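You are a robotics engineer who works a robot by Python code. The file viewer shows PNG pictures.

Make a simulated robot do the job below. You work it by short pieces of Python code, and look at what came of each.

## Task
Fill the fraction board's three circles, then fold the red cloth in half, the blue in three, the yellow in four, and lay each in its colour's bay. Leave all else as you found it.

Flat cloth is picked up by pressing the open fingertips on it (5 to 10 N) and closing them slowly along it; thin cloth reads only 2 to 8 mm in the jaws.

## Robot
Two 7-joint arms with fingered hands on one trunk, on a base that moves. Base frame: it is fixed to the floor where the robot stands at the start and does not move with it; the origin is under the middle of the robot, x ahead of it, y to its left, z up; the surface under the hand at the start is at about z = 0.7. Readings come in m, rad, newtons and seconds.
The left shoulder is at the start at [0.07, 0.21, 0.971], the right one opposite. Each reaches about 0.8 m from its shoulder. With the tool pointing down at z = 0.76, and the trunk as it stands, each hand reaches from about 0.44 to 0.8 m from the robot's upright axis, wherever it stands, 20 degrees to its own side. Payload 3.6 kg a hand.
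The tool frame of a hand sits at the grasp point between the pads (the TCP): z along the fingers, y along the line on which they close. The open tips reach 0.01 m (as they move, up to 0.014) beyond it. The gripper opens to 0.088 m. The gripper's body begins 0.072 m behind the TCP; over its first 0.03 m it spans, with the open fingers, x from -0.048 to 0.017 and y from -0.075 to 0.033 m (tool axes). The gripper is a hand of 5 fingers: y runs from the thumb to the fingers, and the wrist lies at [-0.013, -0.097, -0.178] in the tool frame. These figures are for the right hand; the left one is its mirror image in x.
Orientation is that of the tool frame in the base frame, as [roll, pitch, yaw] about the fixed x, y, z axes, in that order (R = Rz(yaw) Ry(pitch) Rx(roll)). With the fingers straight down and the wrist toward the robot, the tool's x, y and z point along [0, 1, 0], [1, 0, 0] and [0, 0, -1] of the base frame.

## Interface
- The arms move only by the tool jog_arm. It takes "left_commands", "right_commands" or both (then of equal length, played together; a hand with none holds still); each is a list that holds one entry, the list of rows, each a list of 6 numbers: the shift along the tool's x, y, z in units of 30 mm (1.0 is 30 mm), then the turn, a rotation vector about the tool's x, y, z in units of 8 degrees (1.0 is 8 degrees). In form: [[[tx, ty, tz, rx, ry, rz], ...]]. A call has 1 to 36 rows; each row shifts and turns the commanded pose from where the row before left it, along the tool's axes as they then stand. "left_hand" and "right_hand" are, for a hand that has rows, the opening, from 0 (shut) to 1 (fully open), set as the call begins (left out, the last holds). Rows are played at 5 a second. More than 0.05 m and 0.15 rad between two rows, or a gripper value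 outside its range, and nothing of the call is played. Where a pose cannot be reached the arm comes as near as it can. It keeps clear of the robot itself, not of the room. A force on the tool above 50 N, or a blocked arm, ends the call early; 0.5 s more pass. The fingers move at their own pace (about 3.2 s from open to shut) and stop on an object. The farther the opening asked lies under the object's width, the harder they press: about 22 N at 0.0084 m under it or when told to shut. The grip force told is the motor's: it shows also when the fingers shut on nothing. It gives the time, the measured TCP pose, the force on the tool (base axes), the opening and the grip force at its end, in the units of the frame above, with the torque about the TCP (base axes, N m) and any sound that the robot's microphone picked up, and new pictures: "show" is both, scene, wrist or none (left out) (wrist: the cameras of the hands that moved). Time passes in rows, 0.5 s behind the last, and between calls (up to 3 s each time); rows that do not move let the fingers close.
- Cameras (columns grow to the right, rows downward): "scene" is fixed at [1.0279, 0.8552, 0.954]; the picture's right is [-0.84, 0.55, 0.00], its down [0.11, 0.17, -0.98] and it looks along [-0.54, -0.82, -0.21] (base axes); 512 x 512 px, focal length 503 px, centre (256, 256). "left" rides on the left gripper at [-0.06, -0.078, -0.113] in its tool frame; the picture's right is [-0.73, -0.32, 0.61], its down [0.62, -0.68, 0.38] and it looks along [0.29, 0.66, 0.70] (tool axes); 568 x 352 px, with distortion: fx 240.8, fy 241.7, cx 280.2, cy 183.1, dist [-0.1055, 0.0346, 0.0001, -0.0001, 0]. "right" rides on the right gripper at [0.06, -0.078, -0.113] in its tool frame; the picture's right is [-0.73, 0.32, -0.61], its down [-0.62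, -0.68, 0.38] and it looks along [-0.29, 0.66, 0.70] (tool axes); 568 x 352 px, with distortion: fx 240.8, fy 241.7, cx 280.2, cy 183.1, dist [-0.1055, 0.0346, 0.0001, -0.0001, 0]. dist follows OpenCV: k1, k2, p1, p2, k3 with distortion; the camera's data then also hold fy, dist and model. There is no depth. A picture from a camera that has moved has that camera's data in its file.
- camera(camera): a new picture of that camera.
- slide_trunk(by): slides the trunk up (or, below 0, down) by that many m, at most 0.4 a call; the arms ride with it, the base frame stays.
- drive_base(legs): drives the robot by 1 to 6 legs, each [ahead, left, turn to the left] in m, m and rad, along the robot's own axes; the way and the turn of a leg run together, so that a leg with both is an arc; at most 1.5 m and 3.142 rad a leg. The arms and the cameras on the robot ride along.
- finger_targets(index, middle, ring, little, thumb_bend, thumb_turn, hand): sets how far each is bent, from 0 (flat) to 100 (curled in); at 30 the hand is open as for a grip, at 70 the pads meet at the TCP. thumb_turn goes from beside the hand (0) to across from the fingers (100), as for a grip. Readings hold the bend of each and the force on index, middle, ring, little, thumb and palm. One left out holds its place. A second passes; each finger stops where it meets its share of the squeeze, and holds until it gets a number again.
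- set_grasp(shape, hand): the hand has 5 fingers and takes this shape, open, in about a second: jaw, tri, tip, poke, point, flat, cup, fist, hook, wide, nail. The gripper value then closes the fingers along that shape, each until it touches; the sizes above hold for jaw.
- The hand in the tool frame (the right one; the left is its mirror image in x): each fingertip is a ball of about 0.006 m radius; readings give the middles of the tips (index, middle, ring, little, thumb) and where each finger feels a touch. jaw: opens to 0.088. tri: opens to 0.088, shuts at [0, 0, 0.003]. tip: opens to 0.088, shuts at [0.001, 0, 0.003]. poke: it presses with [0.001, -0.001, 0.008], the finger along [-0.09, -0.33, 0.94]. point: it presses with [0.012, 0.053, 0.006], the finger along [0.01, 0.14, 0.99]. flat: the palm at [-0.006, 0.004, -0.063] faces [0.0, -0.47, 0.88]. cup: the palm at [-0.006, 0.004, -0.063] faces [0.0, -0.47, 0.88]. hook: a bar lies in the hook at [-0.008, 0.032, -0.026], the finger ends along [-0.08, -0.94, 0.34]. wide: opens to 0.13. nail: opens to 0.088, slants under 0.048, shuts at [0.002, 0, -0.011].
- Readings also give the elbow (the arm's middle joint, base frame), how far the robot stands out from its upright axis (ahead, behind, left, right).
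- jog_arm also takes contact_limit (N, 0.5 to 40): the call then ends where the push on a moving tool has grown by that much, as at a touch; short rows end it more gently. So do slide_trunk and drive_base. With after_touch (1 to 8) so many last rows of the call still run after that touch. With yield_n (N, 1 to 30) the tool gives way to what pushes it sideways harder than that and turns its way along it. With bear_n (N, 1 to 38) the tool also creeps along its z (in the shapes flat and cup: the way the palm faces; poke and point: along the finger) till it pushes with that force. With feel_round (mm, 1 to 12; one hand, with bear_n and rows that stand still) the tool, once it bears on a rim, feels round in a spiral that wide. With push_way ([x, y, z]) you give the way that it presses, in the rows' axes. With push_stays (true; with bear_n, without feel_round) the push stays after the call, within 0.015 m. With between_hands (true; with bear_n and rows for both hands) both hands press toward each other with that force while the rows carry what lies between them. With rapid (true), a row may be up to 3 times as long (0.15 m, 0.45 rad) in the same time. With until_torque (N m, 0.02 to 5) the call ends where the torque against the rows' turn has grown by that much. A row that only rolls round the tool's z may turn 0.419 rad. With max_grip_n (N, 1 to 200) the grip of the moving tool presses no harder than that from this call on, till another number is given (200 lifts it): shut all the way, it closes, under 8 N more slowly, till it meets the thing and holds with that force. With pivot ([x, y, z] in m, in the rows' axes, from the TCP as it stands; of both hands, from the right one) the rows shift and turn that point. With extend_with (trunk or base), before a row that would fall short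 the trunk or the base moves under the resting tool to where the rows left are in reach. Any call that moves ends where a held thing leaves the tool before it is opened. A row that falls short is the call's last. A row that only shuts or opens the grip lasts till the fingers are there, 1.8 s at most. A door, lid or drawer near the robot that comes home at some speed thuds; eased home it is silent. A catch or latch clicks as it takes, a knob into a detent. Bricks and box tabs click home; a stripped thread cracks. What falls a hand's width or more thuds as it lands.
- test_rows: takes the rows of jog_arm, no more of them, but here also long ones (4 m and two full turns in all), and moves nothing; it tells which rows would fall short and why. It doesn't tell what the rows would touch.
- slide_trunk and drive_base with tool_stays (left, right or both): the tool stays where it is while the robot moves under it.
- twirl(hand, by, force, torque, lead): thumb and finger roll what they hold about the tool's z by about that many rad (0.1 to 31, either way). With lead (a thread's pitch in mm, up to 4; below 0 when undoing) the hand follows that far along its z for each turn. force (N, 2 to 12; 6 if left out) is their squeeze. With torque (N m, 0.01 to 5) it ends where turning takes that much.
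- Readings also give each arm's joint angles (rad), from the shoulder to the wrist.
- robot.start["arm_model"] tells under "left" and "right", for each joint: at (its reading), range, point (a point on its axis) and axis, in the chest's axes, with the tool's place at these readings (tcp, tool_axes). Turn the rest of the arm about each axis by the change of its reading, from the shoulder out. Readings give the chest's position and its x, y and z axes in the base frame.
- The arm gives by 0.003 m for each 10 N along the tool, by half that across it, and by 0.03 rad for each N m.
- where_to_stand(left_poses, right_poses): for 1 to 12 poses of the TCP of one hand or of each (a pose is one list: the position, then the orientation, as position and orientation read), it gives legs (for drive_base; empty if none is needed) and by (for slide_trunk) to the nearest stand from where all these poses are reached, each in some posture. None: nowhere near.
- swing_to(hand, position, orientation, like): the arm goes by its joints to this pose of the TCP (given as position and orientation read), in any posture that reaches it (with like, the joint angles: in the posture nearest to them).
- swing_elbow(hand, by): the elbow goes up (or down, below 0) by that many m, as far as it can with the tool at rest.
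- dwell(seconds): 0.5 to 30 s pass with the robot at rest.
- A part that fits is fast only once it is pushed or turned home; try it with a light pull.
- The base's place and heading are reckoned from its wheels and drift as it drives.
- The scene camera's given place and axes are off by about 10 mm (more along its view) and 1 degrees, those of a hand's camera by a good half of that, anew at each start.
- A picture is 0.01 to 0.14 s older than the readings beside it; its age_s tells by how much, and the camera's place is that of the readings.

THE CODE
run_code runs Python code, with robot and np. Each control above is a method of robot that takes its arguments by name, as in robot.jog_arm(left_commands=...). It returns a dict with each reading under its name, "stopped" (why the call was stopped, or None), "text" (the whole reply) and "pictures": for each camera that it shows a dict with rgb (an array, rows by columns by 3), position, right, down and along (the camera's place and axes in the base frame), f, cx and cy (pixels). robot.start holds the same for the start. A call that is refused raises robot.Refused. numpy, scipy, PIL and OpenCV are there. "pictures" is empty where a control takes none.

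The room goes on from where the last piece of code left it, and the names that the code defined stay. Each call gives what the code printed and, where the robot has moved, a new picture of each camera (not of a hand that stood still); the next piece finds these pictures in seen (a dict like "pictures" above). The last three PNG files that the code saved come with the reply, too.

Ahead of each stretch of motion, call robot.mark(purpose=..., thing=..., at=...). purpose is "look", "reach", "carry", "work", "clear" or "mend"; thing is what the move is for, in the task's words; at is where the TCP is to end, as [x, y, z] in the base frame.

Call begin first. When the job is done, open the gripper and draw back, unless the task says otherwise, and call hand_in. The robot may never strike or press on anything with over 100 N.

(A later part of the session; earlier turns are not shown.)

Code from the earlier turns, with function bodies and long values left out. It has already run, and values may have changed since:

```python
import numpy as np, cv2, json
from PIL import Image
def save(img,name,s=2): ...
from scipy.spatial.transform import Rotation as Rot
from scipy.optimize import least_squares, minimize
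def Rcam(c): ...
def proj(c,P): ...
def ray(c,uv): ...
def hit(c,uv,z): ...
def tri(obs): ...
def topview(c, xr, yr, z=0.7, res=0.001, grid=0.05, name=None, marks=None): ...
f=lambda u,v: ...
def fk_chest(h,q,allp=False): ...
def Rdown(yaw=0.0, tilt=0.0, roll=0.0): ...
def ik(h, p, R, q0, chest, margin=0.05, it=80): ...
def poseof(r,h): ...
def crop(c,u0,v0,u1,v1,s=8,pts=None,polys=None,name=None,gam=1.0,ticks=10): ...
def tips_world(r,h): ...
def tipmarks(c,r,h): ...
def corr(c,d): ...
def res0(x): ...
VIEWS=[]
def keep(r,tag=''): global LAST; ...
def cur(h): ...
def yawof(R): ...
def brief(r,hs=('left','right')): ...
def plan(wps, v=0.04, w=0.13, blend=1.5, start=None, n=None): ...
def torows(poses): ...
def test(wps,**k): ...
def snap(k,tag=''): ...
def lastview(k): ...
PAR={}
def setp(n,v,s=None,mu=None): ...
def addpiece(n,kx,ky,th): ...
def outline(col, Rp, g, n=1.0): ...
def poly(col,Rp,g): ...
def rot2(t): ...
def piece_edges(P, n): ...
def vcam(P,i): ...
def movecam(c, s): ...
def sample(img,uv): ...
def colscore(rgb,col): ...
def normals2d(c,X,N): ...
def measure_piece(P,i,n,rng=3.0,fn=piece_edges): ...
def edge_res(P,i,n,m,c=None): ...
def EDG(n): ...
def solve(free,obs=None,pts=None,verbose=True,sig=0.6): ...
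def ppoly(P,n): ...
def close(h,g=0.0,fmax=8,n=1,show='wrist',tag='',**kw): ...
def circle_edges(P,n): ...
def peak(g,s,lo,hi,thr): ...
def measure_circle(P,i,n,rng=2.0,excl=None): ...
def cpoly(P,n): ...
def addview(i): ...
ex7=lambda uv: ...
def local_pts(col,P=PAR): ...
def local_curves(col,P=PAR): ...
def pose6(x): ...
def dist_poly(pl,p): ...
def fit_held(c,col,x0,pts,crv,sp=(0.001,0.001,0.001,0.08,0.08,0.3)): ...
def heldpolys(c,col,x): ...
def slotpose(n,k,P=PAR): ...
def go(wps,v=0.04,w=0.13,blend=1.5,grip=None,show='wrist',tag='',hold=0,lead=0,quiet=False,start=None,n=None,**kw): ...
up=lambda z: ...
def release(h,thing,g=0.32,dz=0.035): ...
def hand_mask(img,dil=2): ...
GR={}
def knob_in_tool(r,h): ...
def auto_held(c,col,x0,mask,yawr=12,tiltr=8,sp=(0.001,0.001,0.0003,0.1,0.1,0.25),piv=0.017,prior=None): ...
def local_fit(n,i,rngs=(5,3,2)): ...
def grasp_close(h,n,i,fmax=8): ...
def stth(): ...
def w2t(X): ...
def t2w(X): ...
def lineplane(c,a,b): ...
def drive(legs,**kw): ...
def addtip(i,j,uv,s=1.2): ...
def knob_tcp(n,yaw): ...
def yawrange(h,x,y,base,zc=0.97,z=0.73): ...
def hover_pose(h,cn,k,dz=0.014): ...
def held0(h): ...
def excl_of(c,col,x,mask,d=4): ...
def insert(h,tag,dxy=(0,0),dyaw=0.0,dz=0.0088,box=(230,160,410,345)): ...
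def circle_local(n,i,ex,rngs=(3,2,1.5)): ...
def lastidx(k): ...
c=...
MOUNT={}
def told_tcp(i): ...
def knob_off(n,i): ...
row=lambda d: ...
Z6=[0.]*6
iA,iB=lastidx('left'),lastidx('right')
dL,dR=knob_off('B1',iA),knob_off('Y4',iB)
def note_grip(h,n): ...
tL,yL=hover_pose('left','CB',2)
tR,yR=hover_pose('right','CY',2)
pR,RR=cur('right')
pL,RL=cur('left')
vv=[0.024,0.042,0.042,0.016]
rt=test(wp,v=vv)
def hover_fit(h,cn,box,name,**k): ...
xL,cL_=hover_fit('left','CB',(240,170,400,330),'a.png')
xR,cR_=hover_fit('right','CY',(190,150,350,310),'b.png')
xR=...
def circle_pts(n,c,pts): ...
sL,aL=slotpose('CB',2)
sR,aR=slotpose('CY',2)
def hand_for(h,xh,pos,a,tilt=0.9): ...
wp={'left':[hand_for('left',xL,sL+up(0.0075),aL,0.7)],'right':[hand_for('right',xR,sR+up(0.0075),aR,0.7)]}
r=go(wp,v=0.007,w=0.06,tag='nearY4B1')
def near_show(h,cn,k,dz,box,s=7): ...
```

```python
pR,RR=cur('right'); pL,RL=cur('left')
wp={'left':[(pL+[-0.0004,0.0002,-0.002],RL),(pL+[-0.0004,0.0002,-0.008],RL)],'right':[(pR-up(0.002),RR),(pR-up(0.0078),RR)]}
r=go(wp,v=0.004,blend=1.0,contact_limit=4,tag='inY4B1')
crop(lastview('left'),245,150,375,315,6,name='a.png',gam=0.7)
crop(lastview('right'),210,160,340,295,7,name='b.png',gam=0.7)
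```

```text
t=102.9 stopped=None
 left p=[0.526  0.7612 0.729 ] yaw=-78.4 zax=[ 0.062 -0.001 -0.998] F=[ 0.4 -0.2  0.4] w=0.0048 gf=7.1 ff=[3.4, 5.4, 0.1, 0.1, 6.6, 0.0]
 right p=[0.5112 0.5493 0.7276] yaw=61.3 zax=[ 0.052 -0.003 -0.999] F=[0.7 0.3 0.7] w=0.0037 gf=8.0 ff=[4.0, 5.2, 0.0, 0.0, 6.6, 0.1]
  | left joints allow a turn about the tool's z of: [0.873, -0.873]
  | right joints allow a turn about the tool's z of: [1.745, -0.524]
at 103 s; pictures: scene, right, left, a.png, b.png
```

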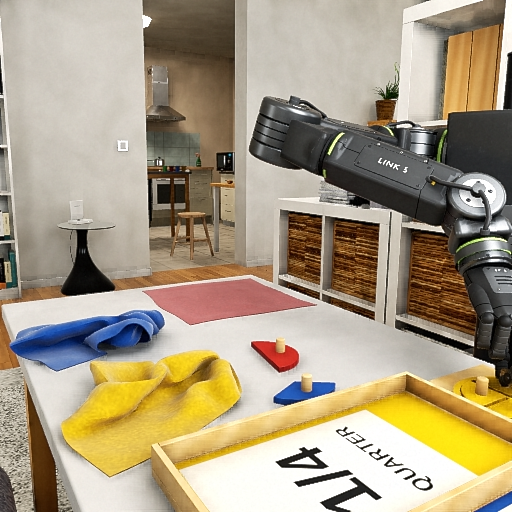

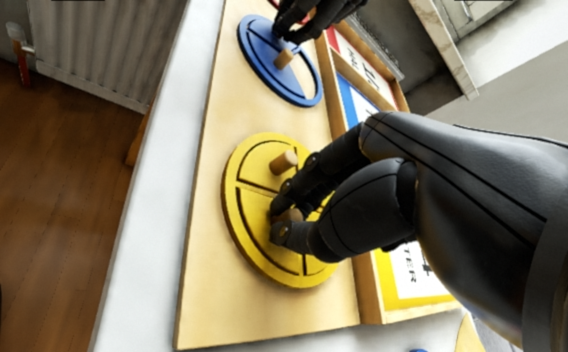

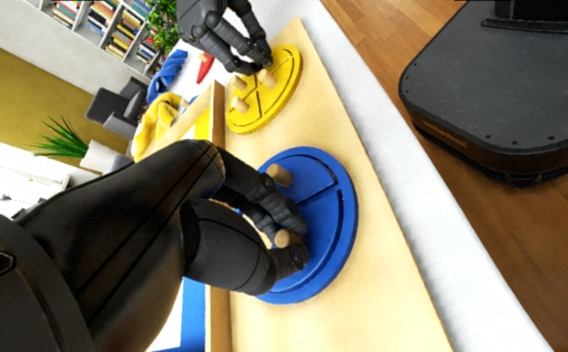

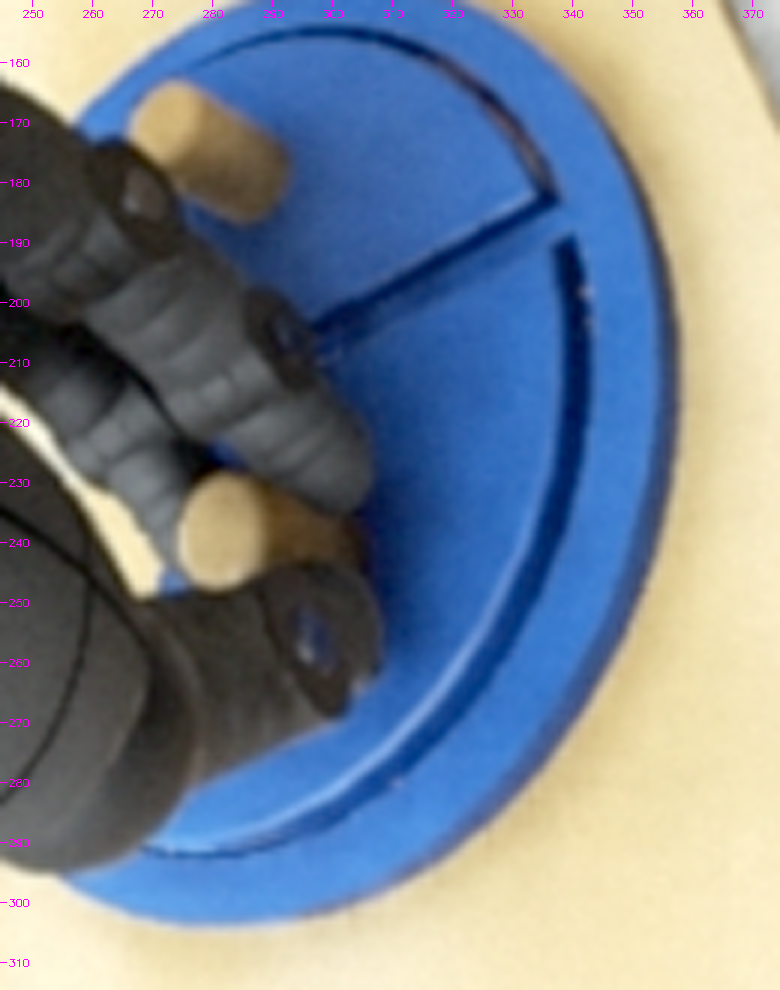

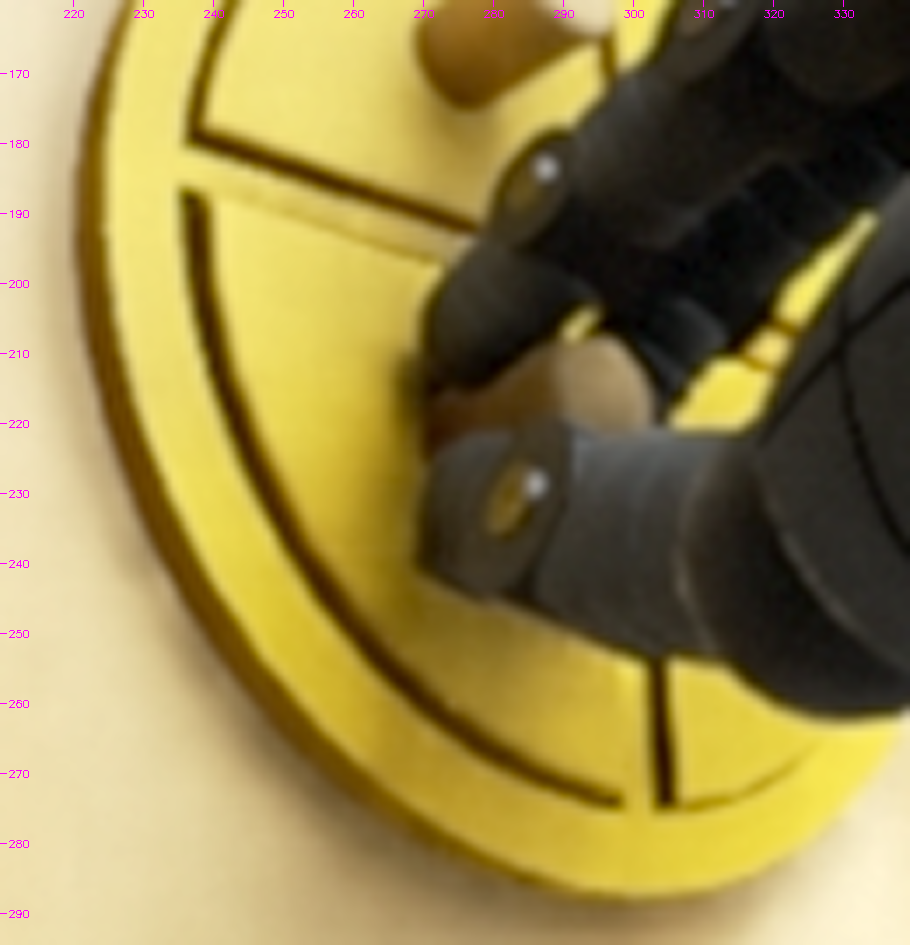

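```python
pR,RR=cur('right'); pL,RL=cur('left')
robot.mark(purpose='clear',thing='blue third and yellow quarter pieces',at=list(pL+up(0.035)))
r=go({'left':[(pL+up(0.035),RL)],'right':[(pR+up(0.035),RR)]},v=0.02,blend=1.0,lead=3,grip={'left':0.32,'right':0.32},tag='released',quiet=True)
Image.fromarray(np.hstack([crop(lastview('left'),240,150,410,320,5,gam=0.8),crop(lastview('right'),180,130,350,300,5,gam=0.8)])).save('c.png')
pR,RR=cur('right'); pL,RL=cur('left')
qL,QL=knob_tcp('B2',25); qL=qL+[-0.001,-0.001,0]
robot.mark(purpose='reach',thing='last blue third piece',at=list(qL))
wR=np.array([0.56,-0.02,0.83])
wp={'right':[(pR+[0.005,-0.10,0.025],Rdown(48)),(wR,Rdown(-5)),(wR,Rdown(-5)),(wR,Rdown(-5))],
    'left':[(pL+[0.01,-0.04,0.015],Rdown(-65)),(qL+[-0.01,0.012,0.055],QL),(qL+up(0.02),QL),(qL,QL)]}
vv=[0.04,0.046,0.025,0.014]
rt=test(wp,v=vv); assert 'every row is in reach' in rt['text']
r=go(wp,v=vv,tag='atB2')
iA=lastidx('left'); local_fit('B2',iA)
c=vcam(PAR,iA); crop(c,200,150,380,320,5,polys=[proj(c,q) for q in ppoly(PAR,'B2')],name='a.png')
print(knob_off('B2',iA))
```

```text
20 rows: right hand would fall short: row 5, 6, 7, 8, 9, 10 (row 5: joint 4 at its end (1 is at the shoulder); short by 0.011 m and 0.017 rad; another posture of the arm reaches the last pose; with extend_with the robot looks for a place from which the rows are in reach)
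left fingertips at the last pose, as now bent (base frame): [[0.718, 0.43, 0.718], [0.713, 0.442, 0.718], [0.683, 0.444, 0.768], [0.678, 0.452, 0.773], [0.678, 0.419, 0.719]]
right fingertips at the last pose, as now bent (base frame): [[0.581, -0.014, 0.826], [0.58, -0.029, 0.826], [0.552, -0.04, 0.876], [0.551, -0.049, 0.882], [0.539, -0.018, 0.828]]
Traceback (most recent call last):
  File "code48", line 13, in <module>
    rt=test(wp,v=vv); assert 'every row is in reach' in rt['text']
                             ^^^^^^^^^^^^^^^^^^^^^^^^^^^^^^^^^^^^^
AssertionError
at 106 s; pictures: scene, right, left, c.png
```

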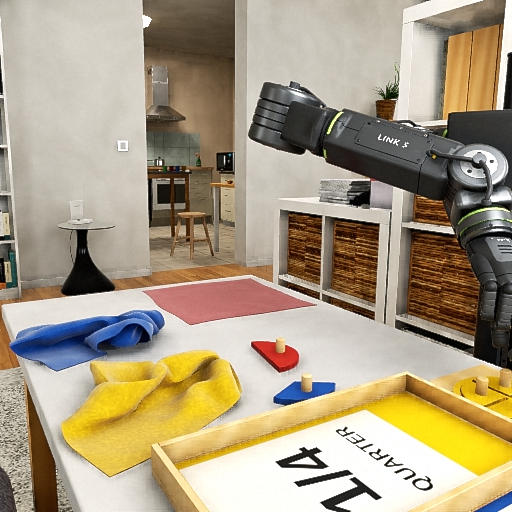

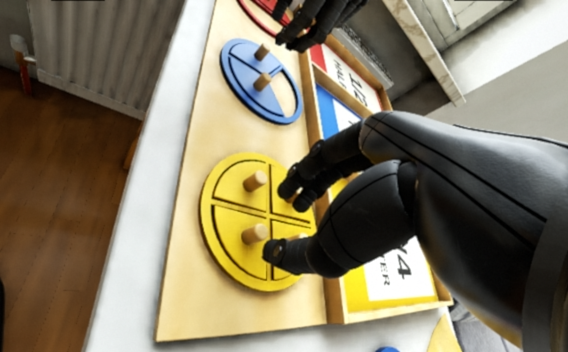

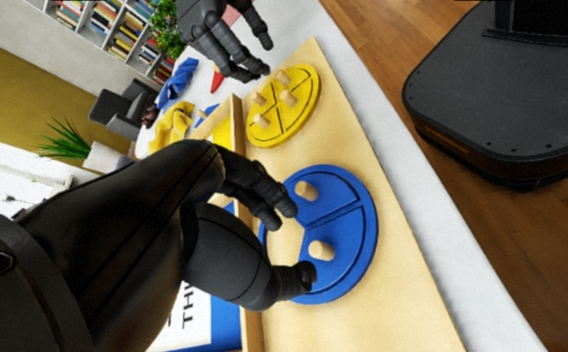

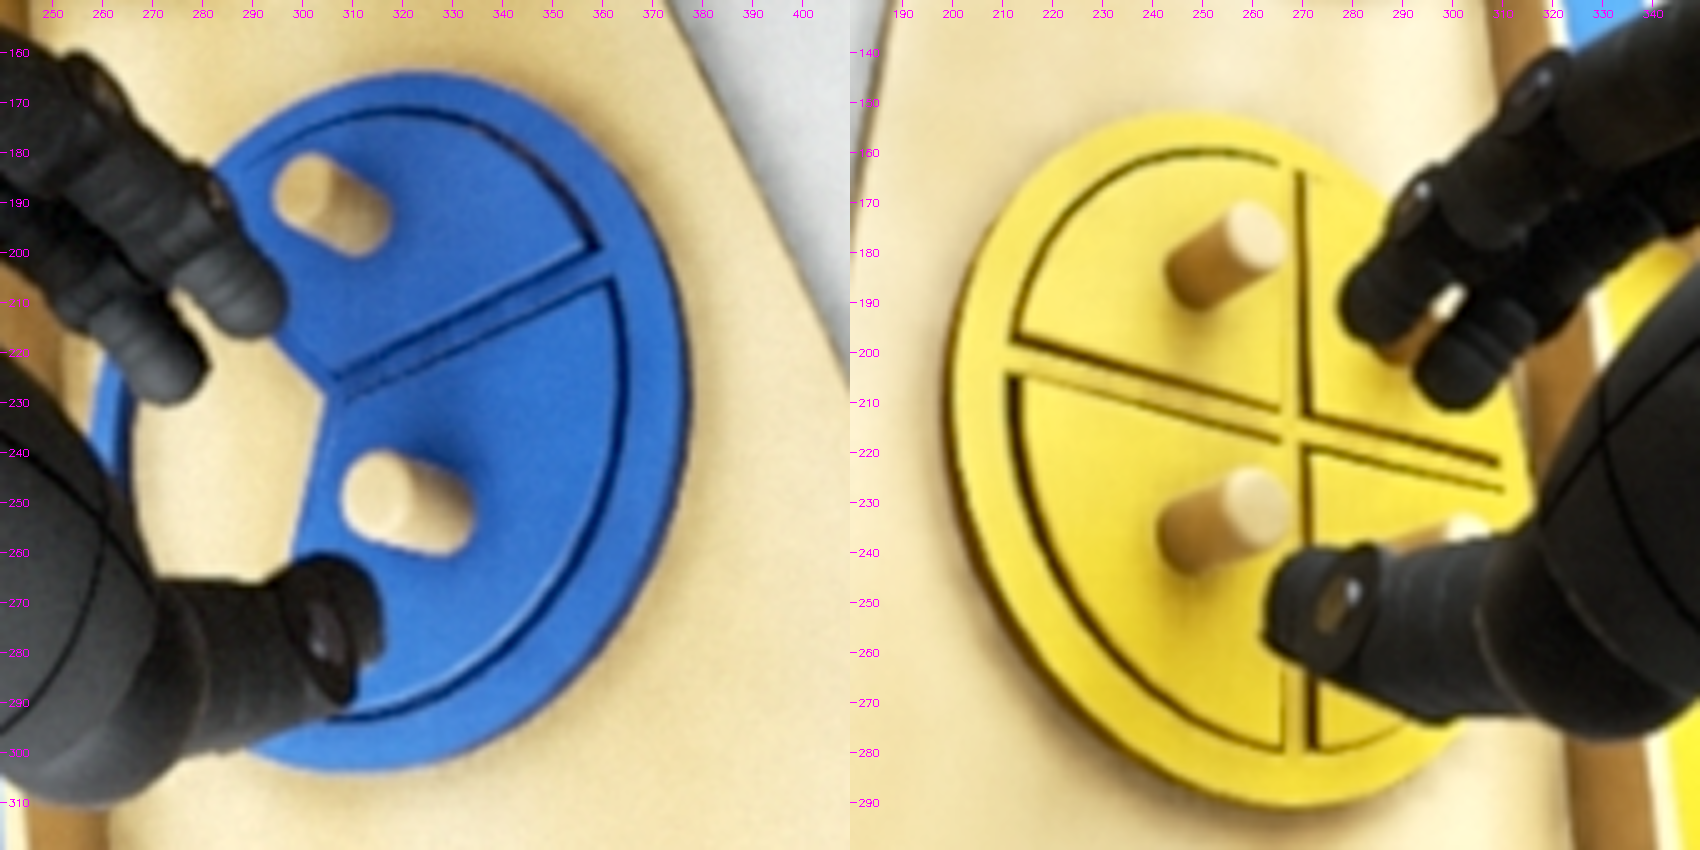

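```python
wR=np.array([0.60,-0.03,0.83])
wp={'right':[(pR+[0.05,-0.12,0.025],Rdown(55)),([0.62,0.10,0.82],Rdown(10)),(wR,Rdown(-5)),(wR,Rdown(-5)),(wR,Rdown(-5))],
    'left':[(pL+[0.01,-0.04,0.015],Rdown(-65)),([0.66,0.51,0.78],Rdown(0)),(qL+[-0.008,0.010,0.055],QL),(qL+up(0.02),QL),(qL,QL)]}
vv=[0.04,0.046,0.046,0.025,0.014]
rt=test(wp,v=vv); assert 'every row is in reach' in rt['text']
r=go(wp,v=vv,tag='atB2')
iA=lastidx('left'); local_fit('B2',iA)
c=vcam(PAR,iA); crop(c,200,150,380,320,5,polys=[proj(c,q) for q in ppoly(PAR,'B2')],name='a.png')
print(knob_off('B2',iA))
```

```text
20 rows: every row is in reach
left fingertips at the last pose, as now bent (base frame): [[0.719, 0.43, 0.718], [0.713, 0.442, 0.718], [0.683, 0.444, 0.768], [0.678, 0.452, 0.773], [0.678, 0.419, 0.719]]
right fingertips at the last pose, as now bent (base frame): [[0.62, -0.024, 0.826], [0.619, -0.039, 0.826], [0.592, -0.051, 0.876], [0.59, -0.059, 0.882], [0.579, -0.028, 0.828]]
t=111.0 stopped=None
 right p=[ 0.6003 -0.0301  0.8295] yaw=-5.0 zax=[-0.001  0.004 -1.   ] F=[ 0.2 -0.5 -0.4] w=0.0266 gf=0.0 ff=[0.0, 0.0, 0.0, 0.1, 0.1, 0.0]
 left p=[0.6974 0.4278 0.7213] yaw=24.9 zax=[-0.001 -0.002 -1.   ] F=[0.3 0.2 0.3] w=0.0285 gf=0.0 ff=[0.0, 0.1, 0.0, 0.0, 0.0, 0.0]
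  | left joints allow a turn about the tool's z of: [2.094, -0.524]
  | right joints allow a turn about the tool's z of: [2.443, -1.222]
B2 local fit [0.6991 0.4333 1.4732] moved [-0.0007 -0.0016 -0.0012] 7 rms 0.30
[-0.0009  0.      0.0005]
at 111 s; pictures: scene, right, left, a.png
```

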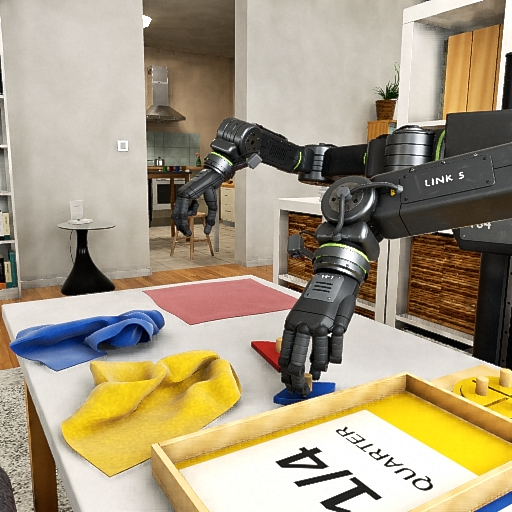

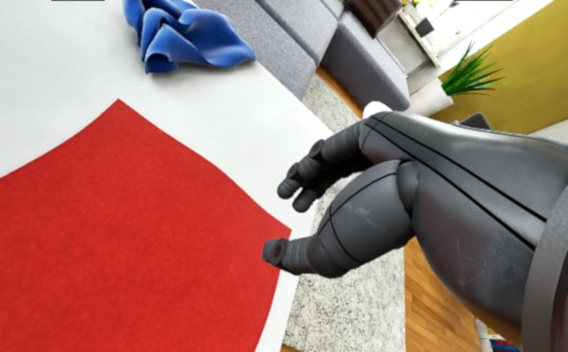

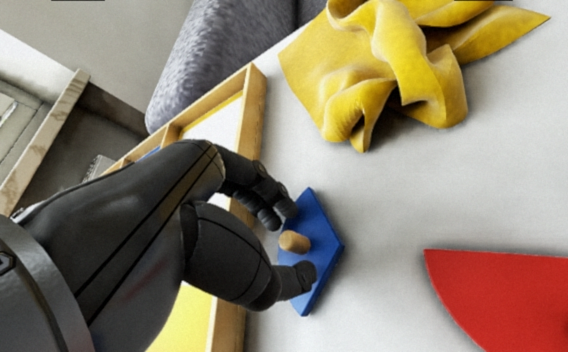

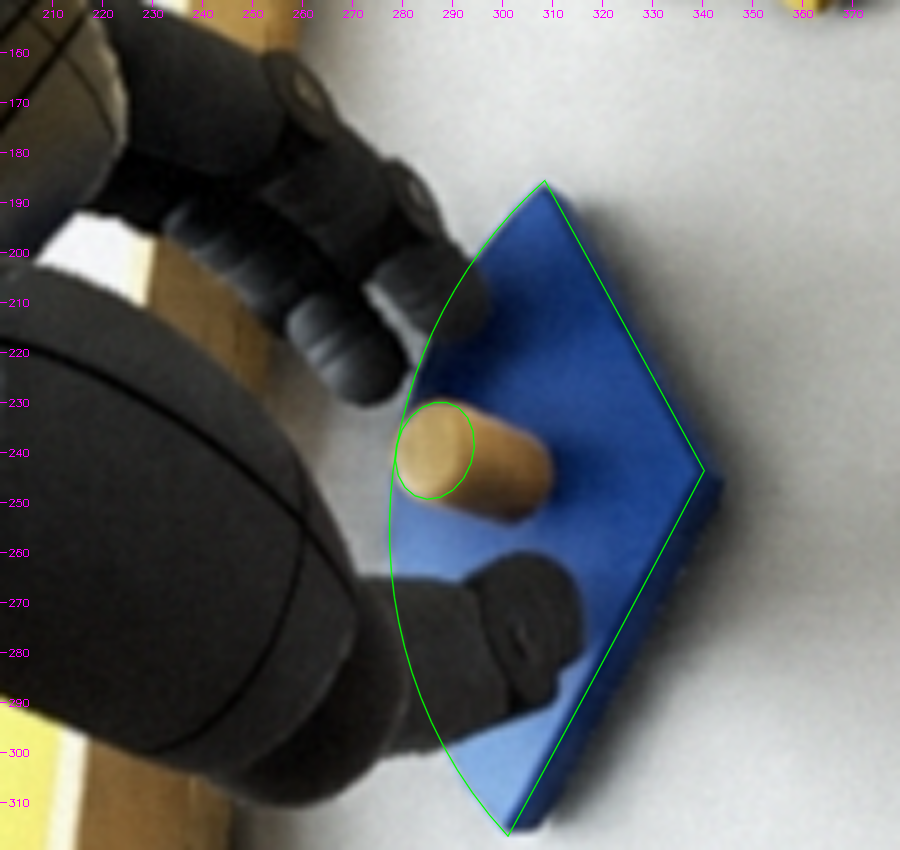

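```python
r=close('left',tag='gripB2'); note_grip('left','B2'); pL,RL=cur('left')
tL,yL=hover_pose('left','CB',1); print(tL,yL)
robot.mark(purpose='carry',thing='last blue third piece',at=list(tL-up(0.014)))
wp={'left':[(pL+up(0.06),RL),(tL+[0,-0.01,0.035],Rdown(yL+1)),(tL,Rdown(yL))]}
vv=[0.024,0.042,0.016]
rt=test(wp,v=vv); assert 'every row is in reach' in rt['text']
r=go(wp,v=vv,hold=2,tag='hoverB2'); print(r['left_elbow'])
xL,cL_=hover_fit('left','CB',(240,165,400,330),'a.png')
crop(cL_,240,165,400,330,7,name='b.png',gam=0.7)
```

```text
t=112.9 stopped=None
 left p=[0.6976 0.4279 0.7209] yaw=24.9 zax=[-0.001 -0.002 -1.   ] F=[0.3 0.6 0.7] w=0.0048 gf=6.2 ff=[3.3, 2.8, 0.0, 0.0, 5.5, 0.0]
  | left joints allow a turn about the tool's z of: [2.094, -0.524]
[0.569  0.7333 0.7429] -61.170032814742
18 rows: every row is in reach
left fingertips at the last pose, as now bent (base frame): [[0.565, 0.723, 0.741], [0.577, 0.731, 0.741], [0.584, 0.748, 0.795], [0.591, 0.753, 0.8], [0.563, 0.743, 0.742]]
t=117.2 stopped=None
 left p=[0.5679 0.7334 0.7442] yaw=-60.9 zax=[ 0.002  0.001 -1.   ] F=[ 0.7  0.3 -0.2] w=0.0041 gf=8.1 ff=[5.0, 2.6, 0.0, 0.0, 6.6, 0.1]
  | left joints allow a turn about the tool's z of: [0.698, -2.967]
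[0.245, 0.879, 0.961]
held: scores [63.2 63.  63.  63. ] of 115 pos [0.5655 0.7383 0.7243] d [-0.0014 -0.0008 -0.    ] tilt/yaw [ -2.4352   4.818  -12.0775] dyaw -10.7
CB [0.5404 0.74   3.1137] moved [ 0.0004 -0.0002  0.0011] 31 rms 0.22
at 117 s; pictures: scene, left, a.png, b.png
```

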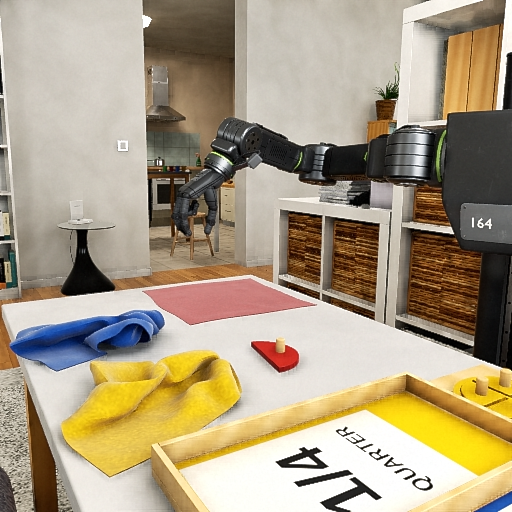

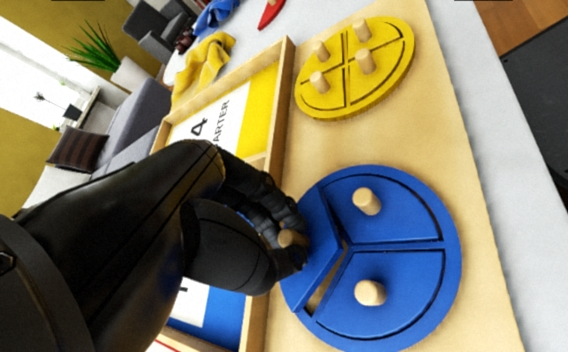

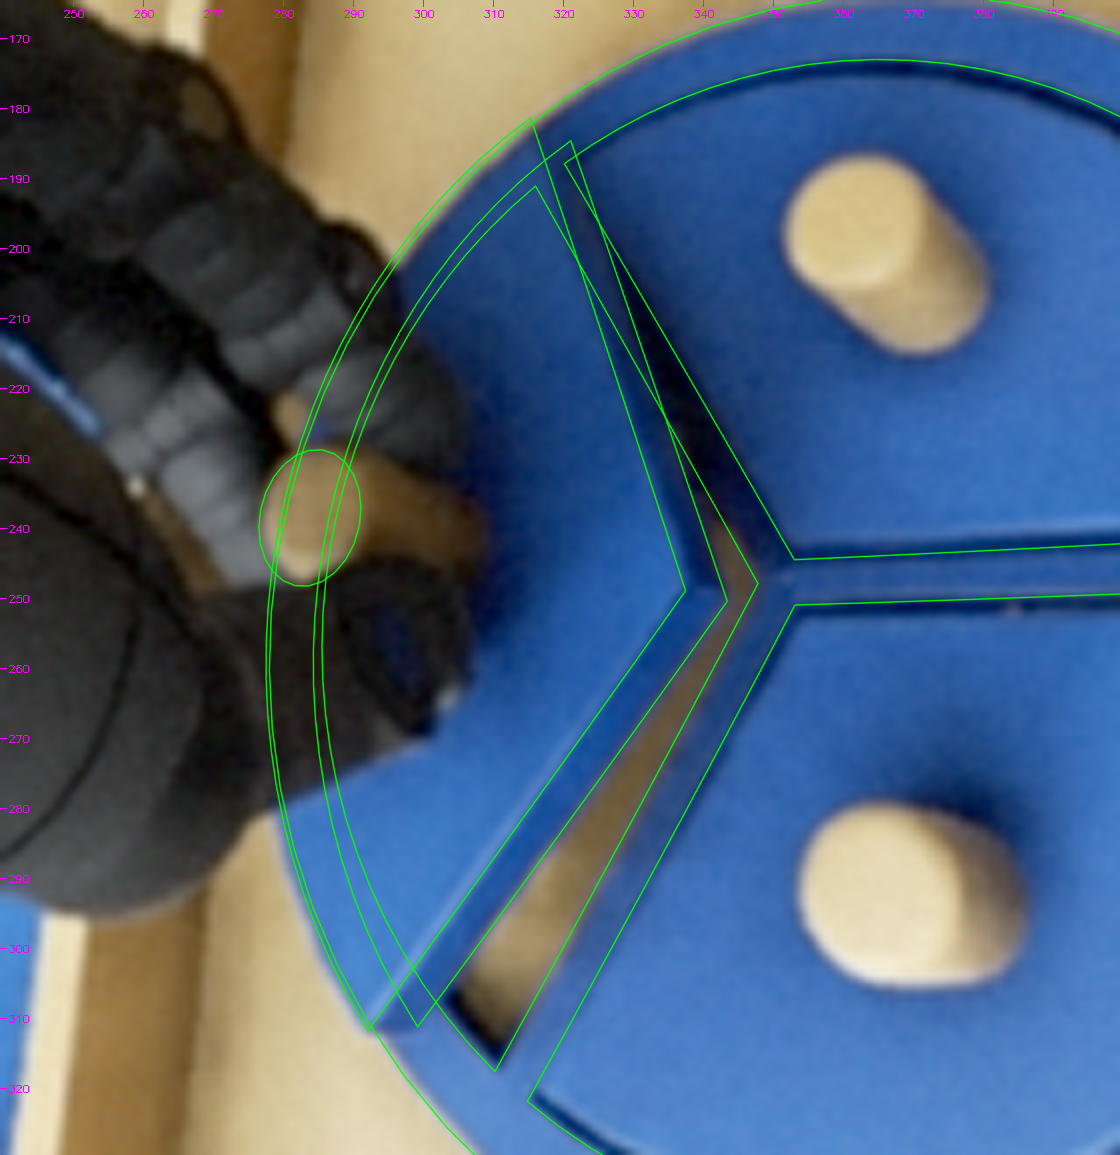

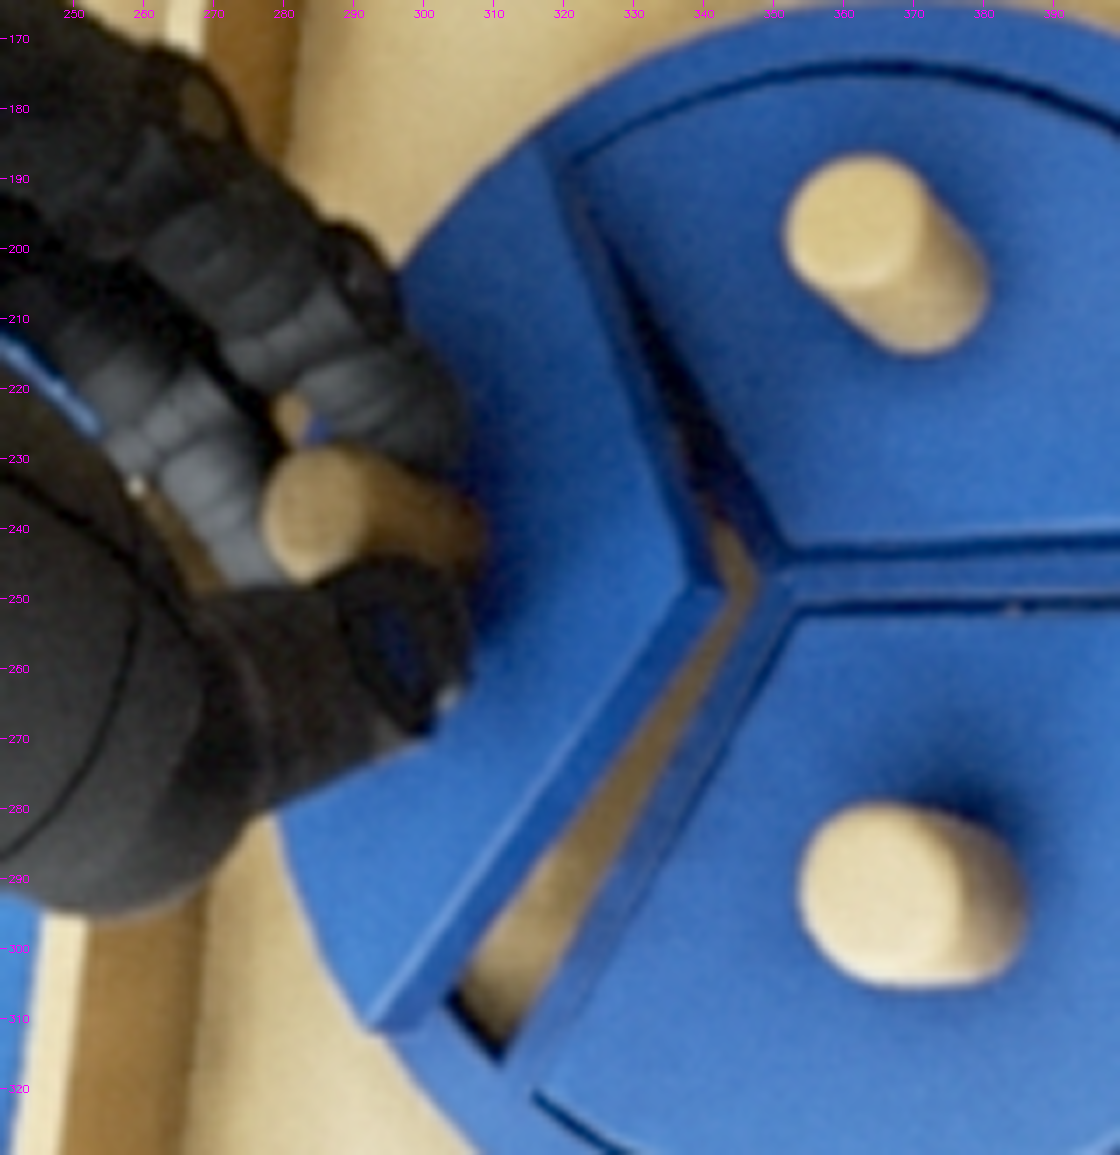

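```python
sL,aL=slotpose('CB',1)
r=go({'left':[hand_for('left',xL,sL+up(0.0075),aL,0.75)]},v=0.007,w=0.06,tag='nearB2')
Image.fromarray(near_show('left','CB',1,0.0075,(260,170,370,330),7)).save('a.png')
```

```text
t=118.6 stopped=None
 left p=[0.5711 0.7344 0.7364] yaw=-50.6 zax=[ 0.055  0.045 -0.997] F=[-0.1  0.4  0.2] w=0.0044 gf=8.1 ff=[5.5, 2.5, 0.0, 0.0, 7.1, 0.1]
  | left joints allow a turn about the tool's z of: [1.222, -2.967]
at 119 s; pictures: scene, left, a.png
```

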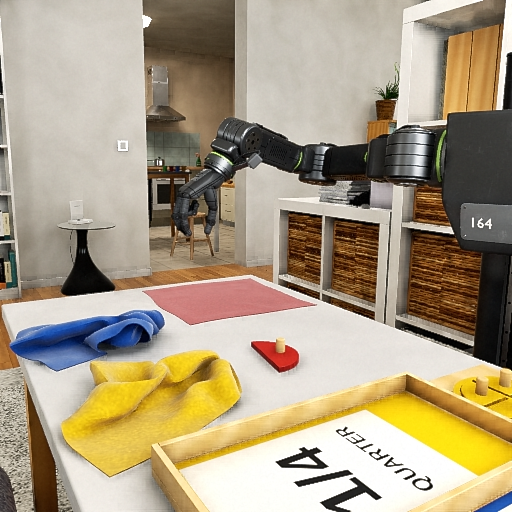

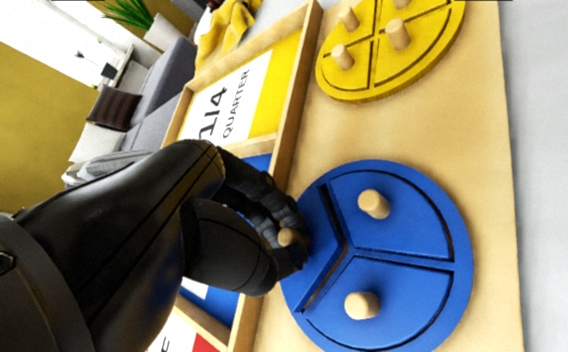

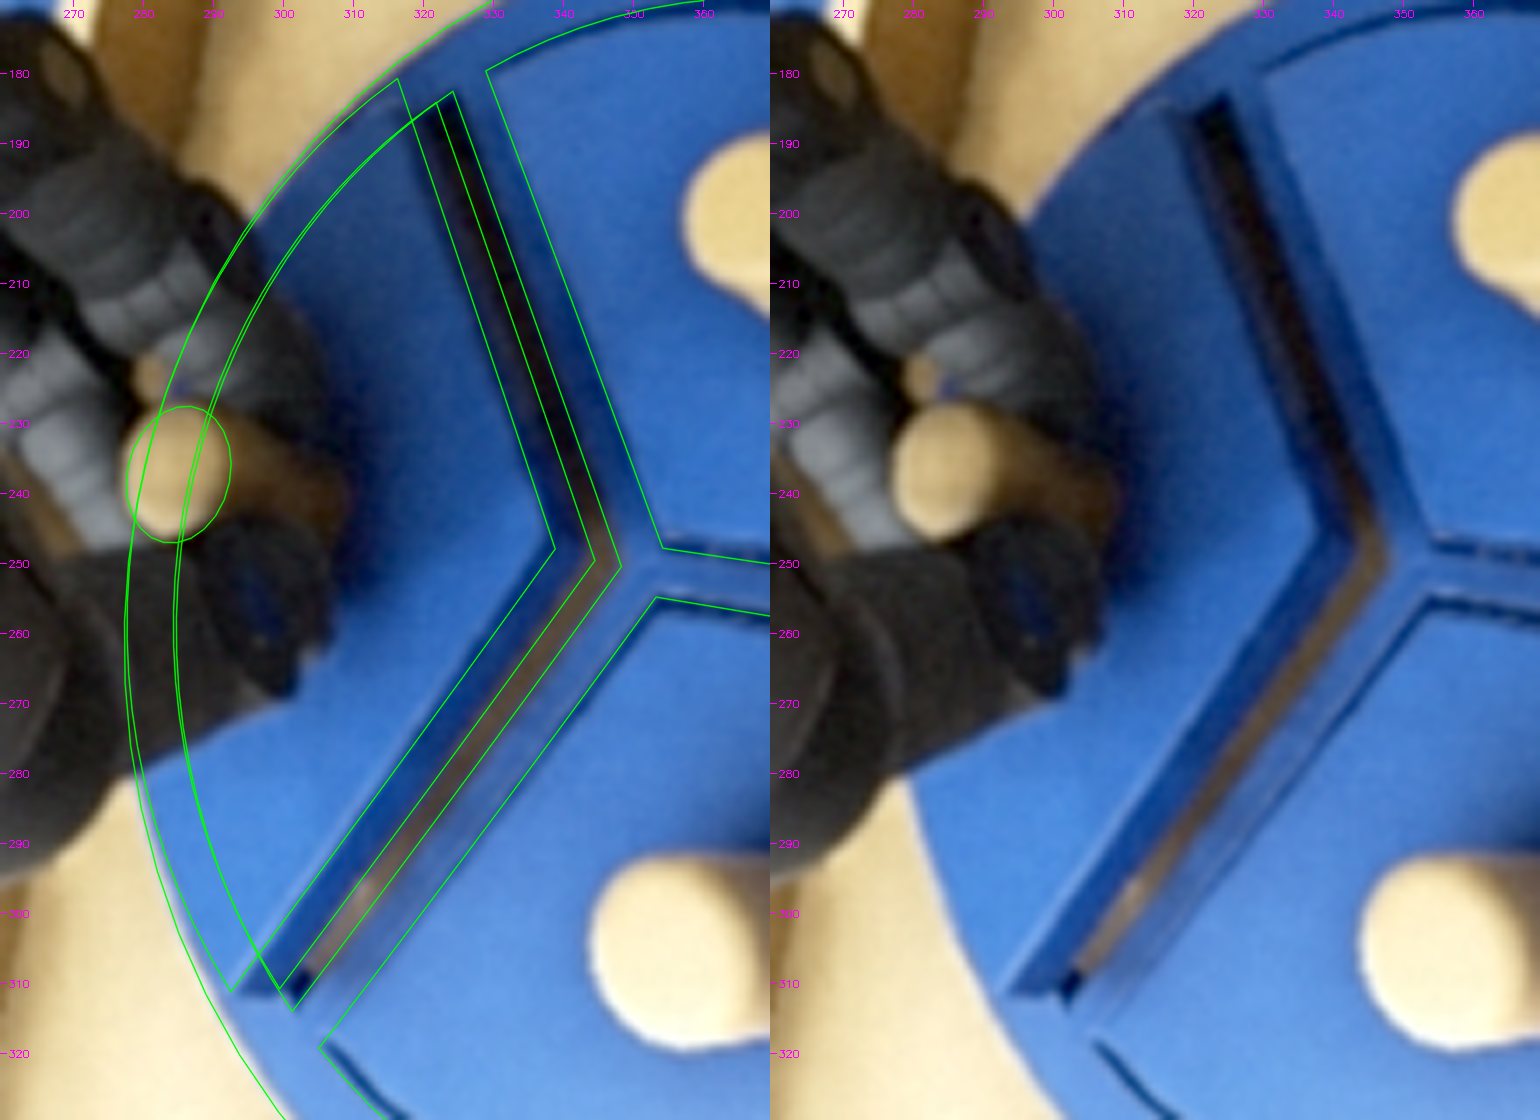

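```python
r=insert('left','inB2',(0,0),dyaw=-1.0,dz=0.008,box=(255,160,385,335))
```

```text
t=120.0 stopped=stopped in row 3 (left hand): the force on the tool changed by as much as was asked; the commanded pose now lies on the row's line, as far along as the tool got
 left p=[0.5711 0.7343 0.7319] yaw=-51.5 zax=[ 0.054  0.044 -0.998] F=[ 0.6 -0.1 -0.2] w=0.0037 gf=7.3 ff=[7.0, 3.3, 0.1, 0.0, 6.4, 0.0]
  | left joints allow a turn about the tool's z of: [1.222, -2.967]
  | stopped in row 3 (left hand): the force on the tool changed by as much as was asked; the commanded pose now lies on the row's line, as far along as the tool got
at 120 s; pictures: scene, left, b.png
```

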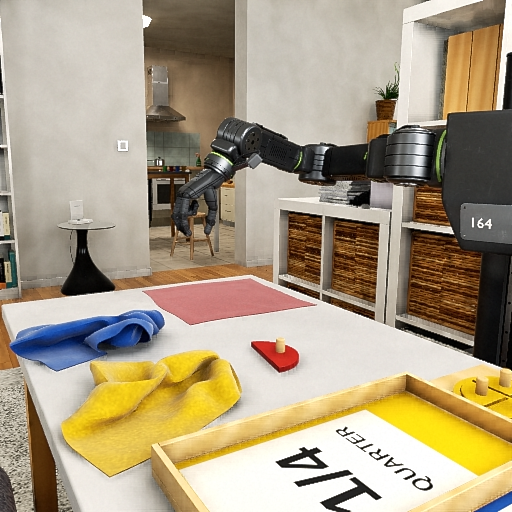

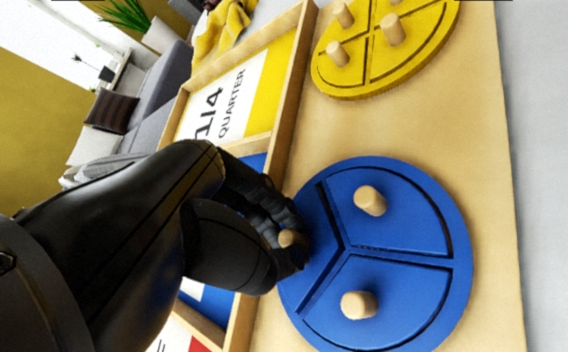

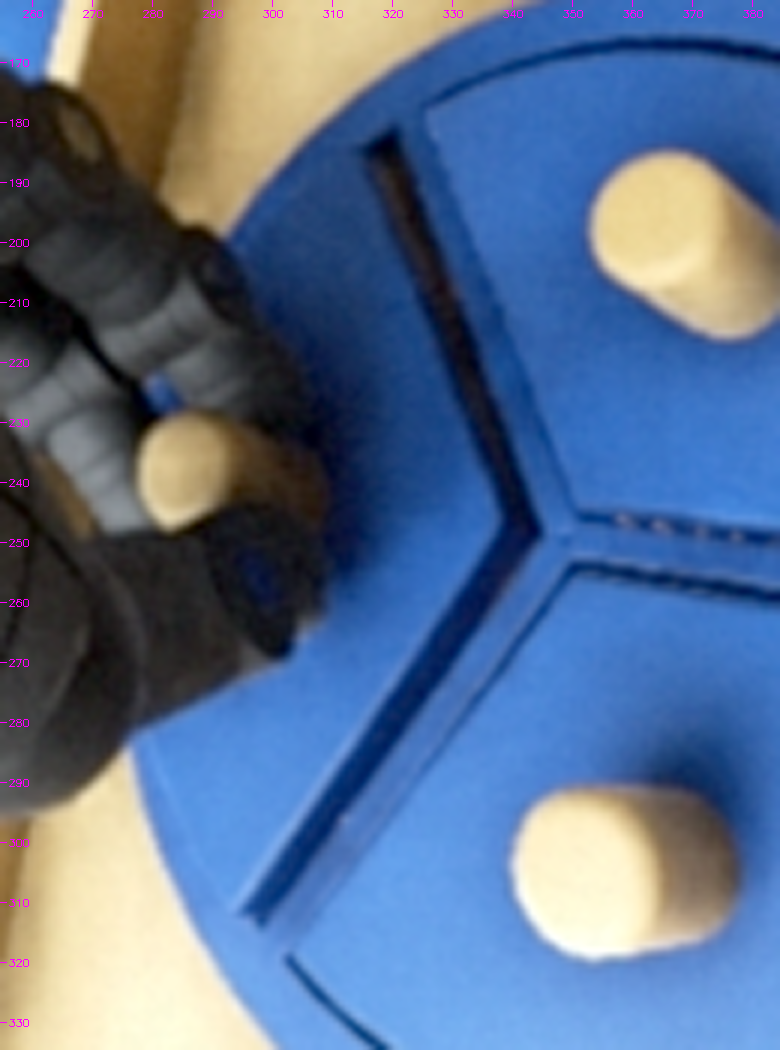

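```python
p,R=cur('left')
r=go({'left':[(p+[-0.0004,0,-0.0036],R)]},v=0.003,blend=1.0,contact_limit=5,tag='inB2b')
crop(lastview('left'),255,160,385,335,6,name='b.png',gam=0.7)
```

```text
t=121.0 stopped=None
 left p=[0.5706 0.7341 0.7289] yaw=-51.4 zax=[ 0.054  0.044 -0.998] F=[1.2 0.4 1.4] w=0.0037 gf=5.9 ff=[6.6, 4.0, 0.1, 0.1, 4.9, 0.0]
  | left joints allow a turn about the tool's z of: [1.222, -2.967]
at 121 s; pictures: scene, left, b.png
```

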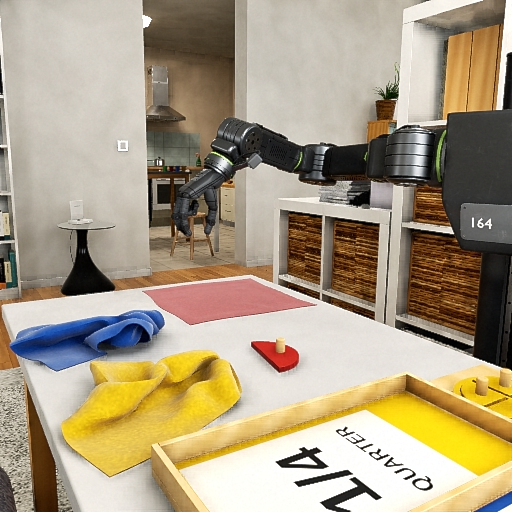

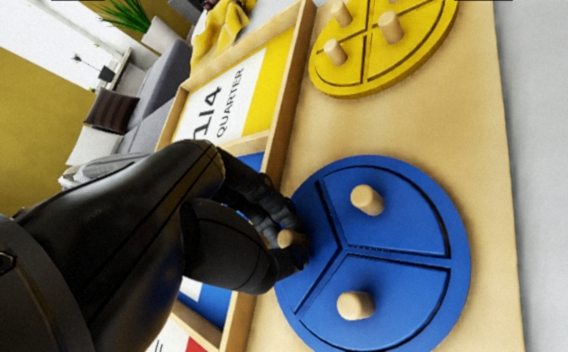

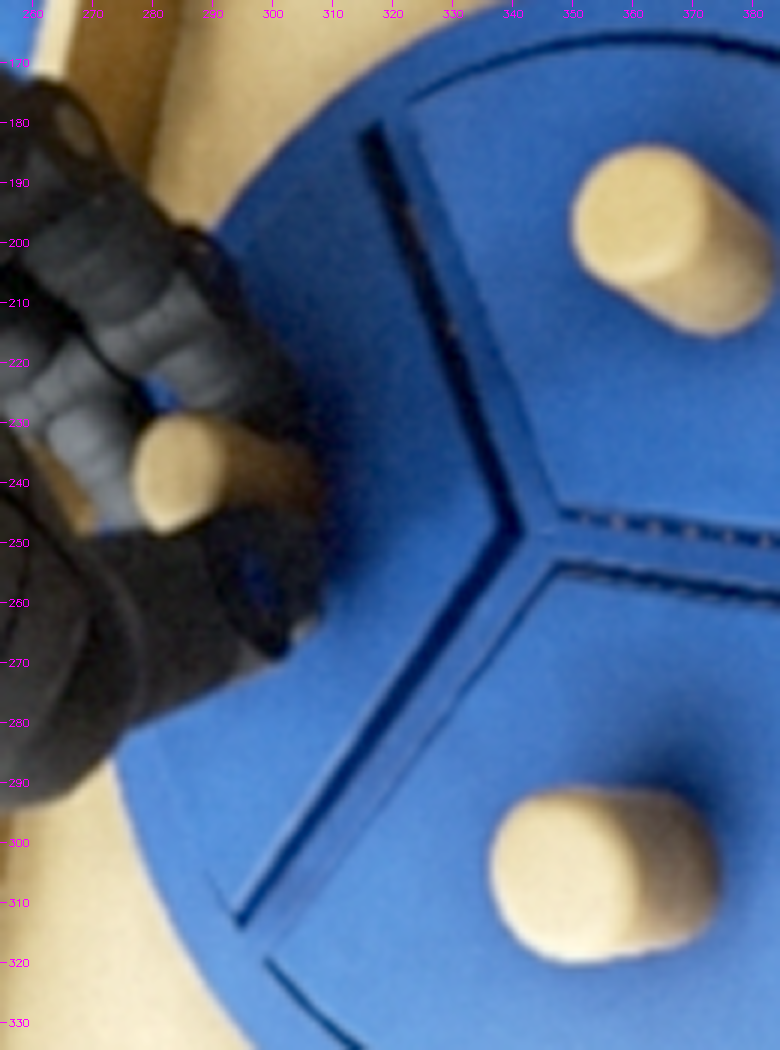

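```python
r=release('left','last blue third piece',dz=0.035); iRel=len(VIEWS)-1
crop(lastview('left'),260,170,480,352,5,name='c.png',gam=0.8)
pL,RL=cur('left'); qL,QL=knob_tcp('R1',-45); qL=qL+[-0.001,-0.0015,0]
robot.mark(purpose='reach',thing='second red half piece',at=list(qL))
wp={'left':[(pL+[0.005,-0.04,0.012],Rdown(-50)),(qL+[-0.004,0.015,0.052],QL),(qL+up(0.02),QL),(qL,QL)]}
vv=[0.04,0.046,0.025,0.014]
rt=test(wp,v=vv); assert 'every row is in reach' in rt['text']
r=go(wp,v=vv,tag='atR1')
iA=lastidx('left'); local_fit('R1',iA)
c=vcam(PAR,iA); crop(c,200,150,400,330,5,polys=[proj(c,q) for q in ppoly(PAR,'R1')],name='a.png')
print(knob_off('R1',iA))
```

```text
14 rows: every row is in reach
left fingertips at the last pose, as now bent (base frame): [[0.661, 0.295, 0.717], [0.671, 0.306, 0.718], [0.662, 0.334, 0.767], [0.668, 0.341, 0.773], [0.637, 0.329, 0.718]]
t=127.3 stopped=None
 left p=[0.6516 0.3142 0.7211] yaw=-45.3 zax=[ 0.002  0.001 -1.   ] F=[0.5 0.7 0.3] w=0.0266 gf=0.0 ff=[0.0, 0.0, 0.0, 0.1, 0.0, 0.0]
  | left joints allow a turn about the tool's z of: [1.047, -1.222]
R1 local fit [0.6527 0.3211 2.9274] moved [-0.0023 -0.002  -0.0062] 39 rms 0.30
[0.0001 0.0004 0.0001]
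at 127 s; pictures: scene, left, c.png, a.png
```

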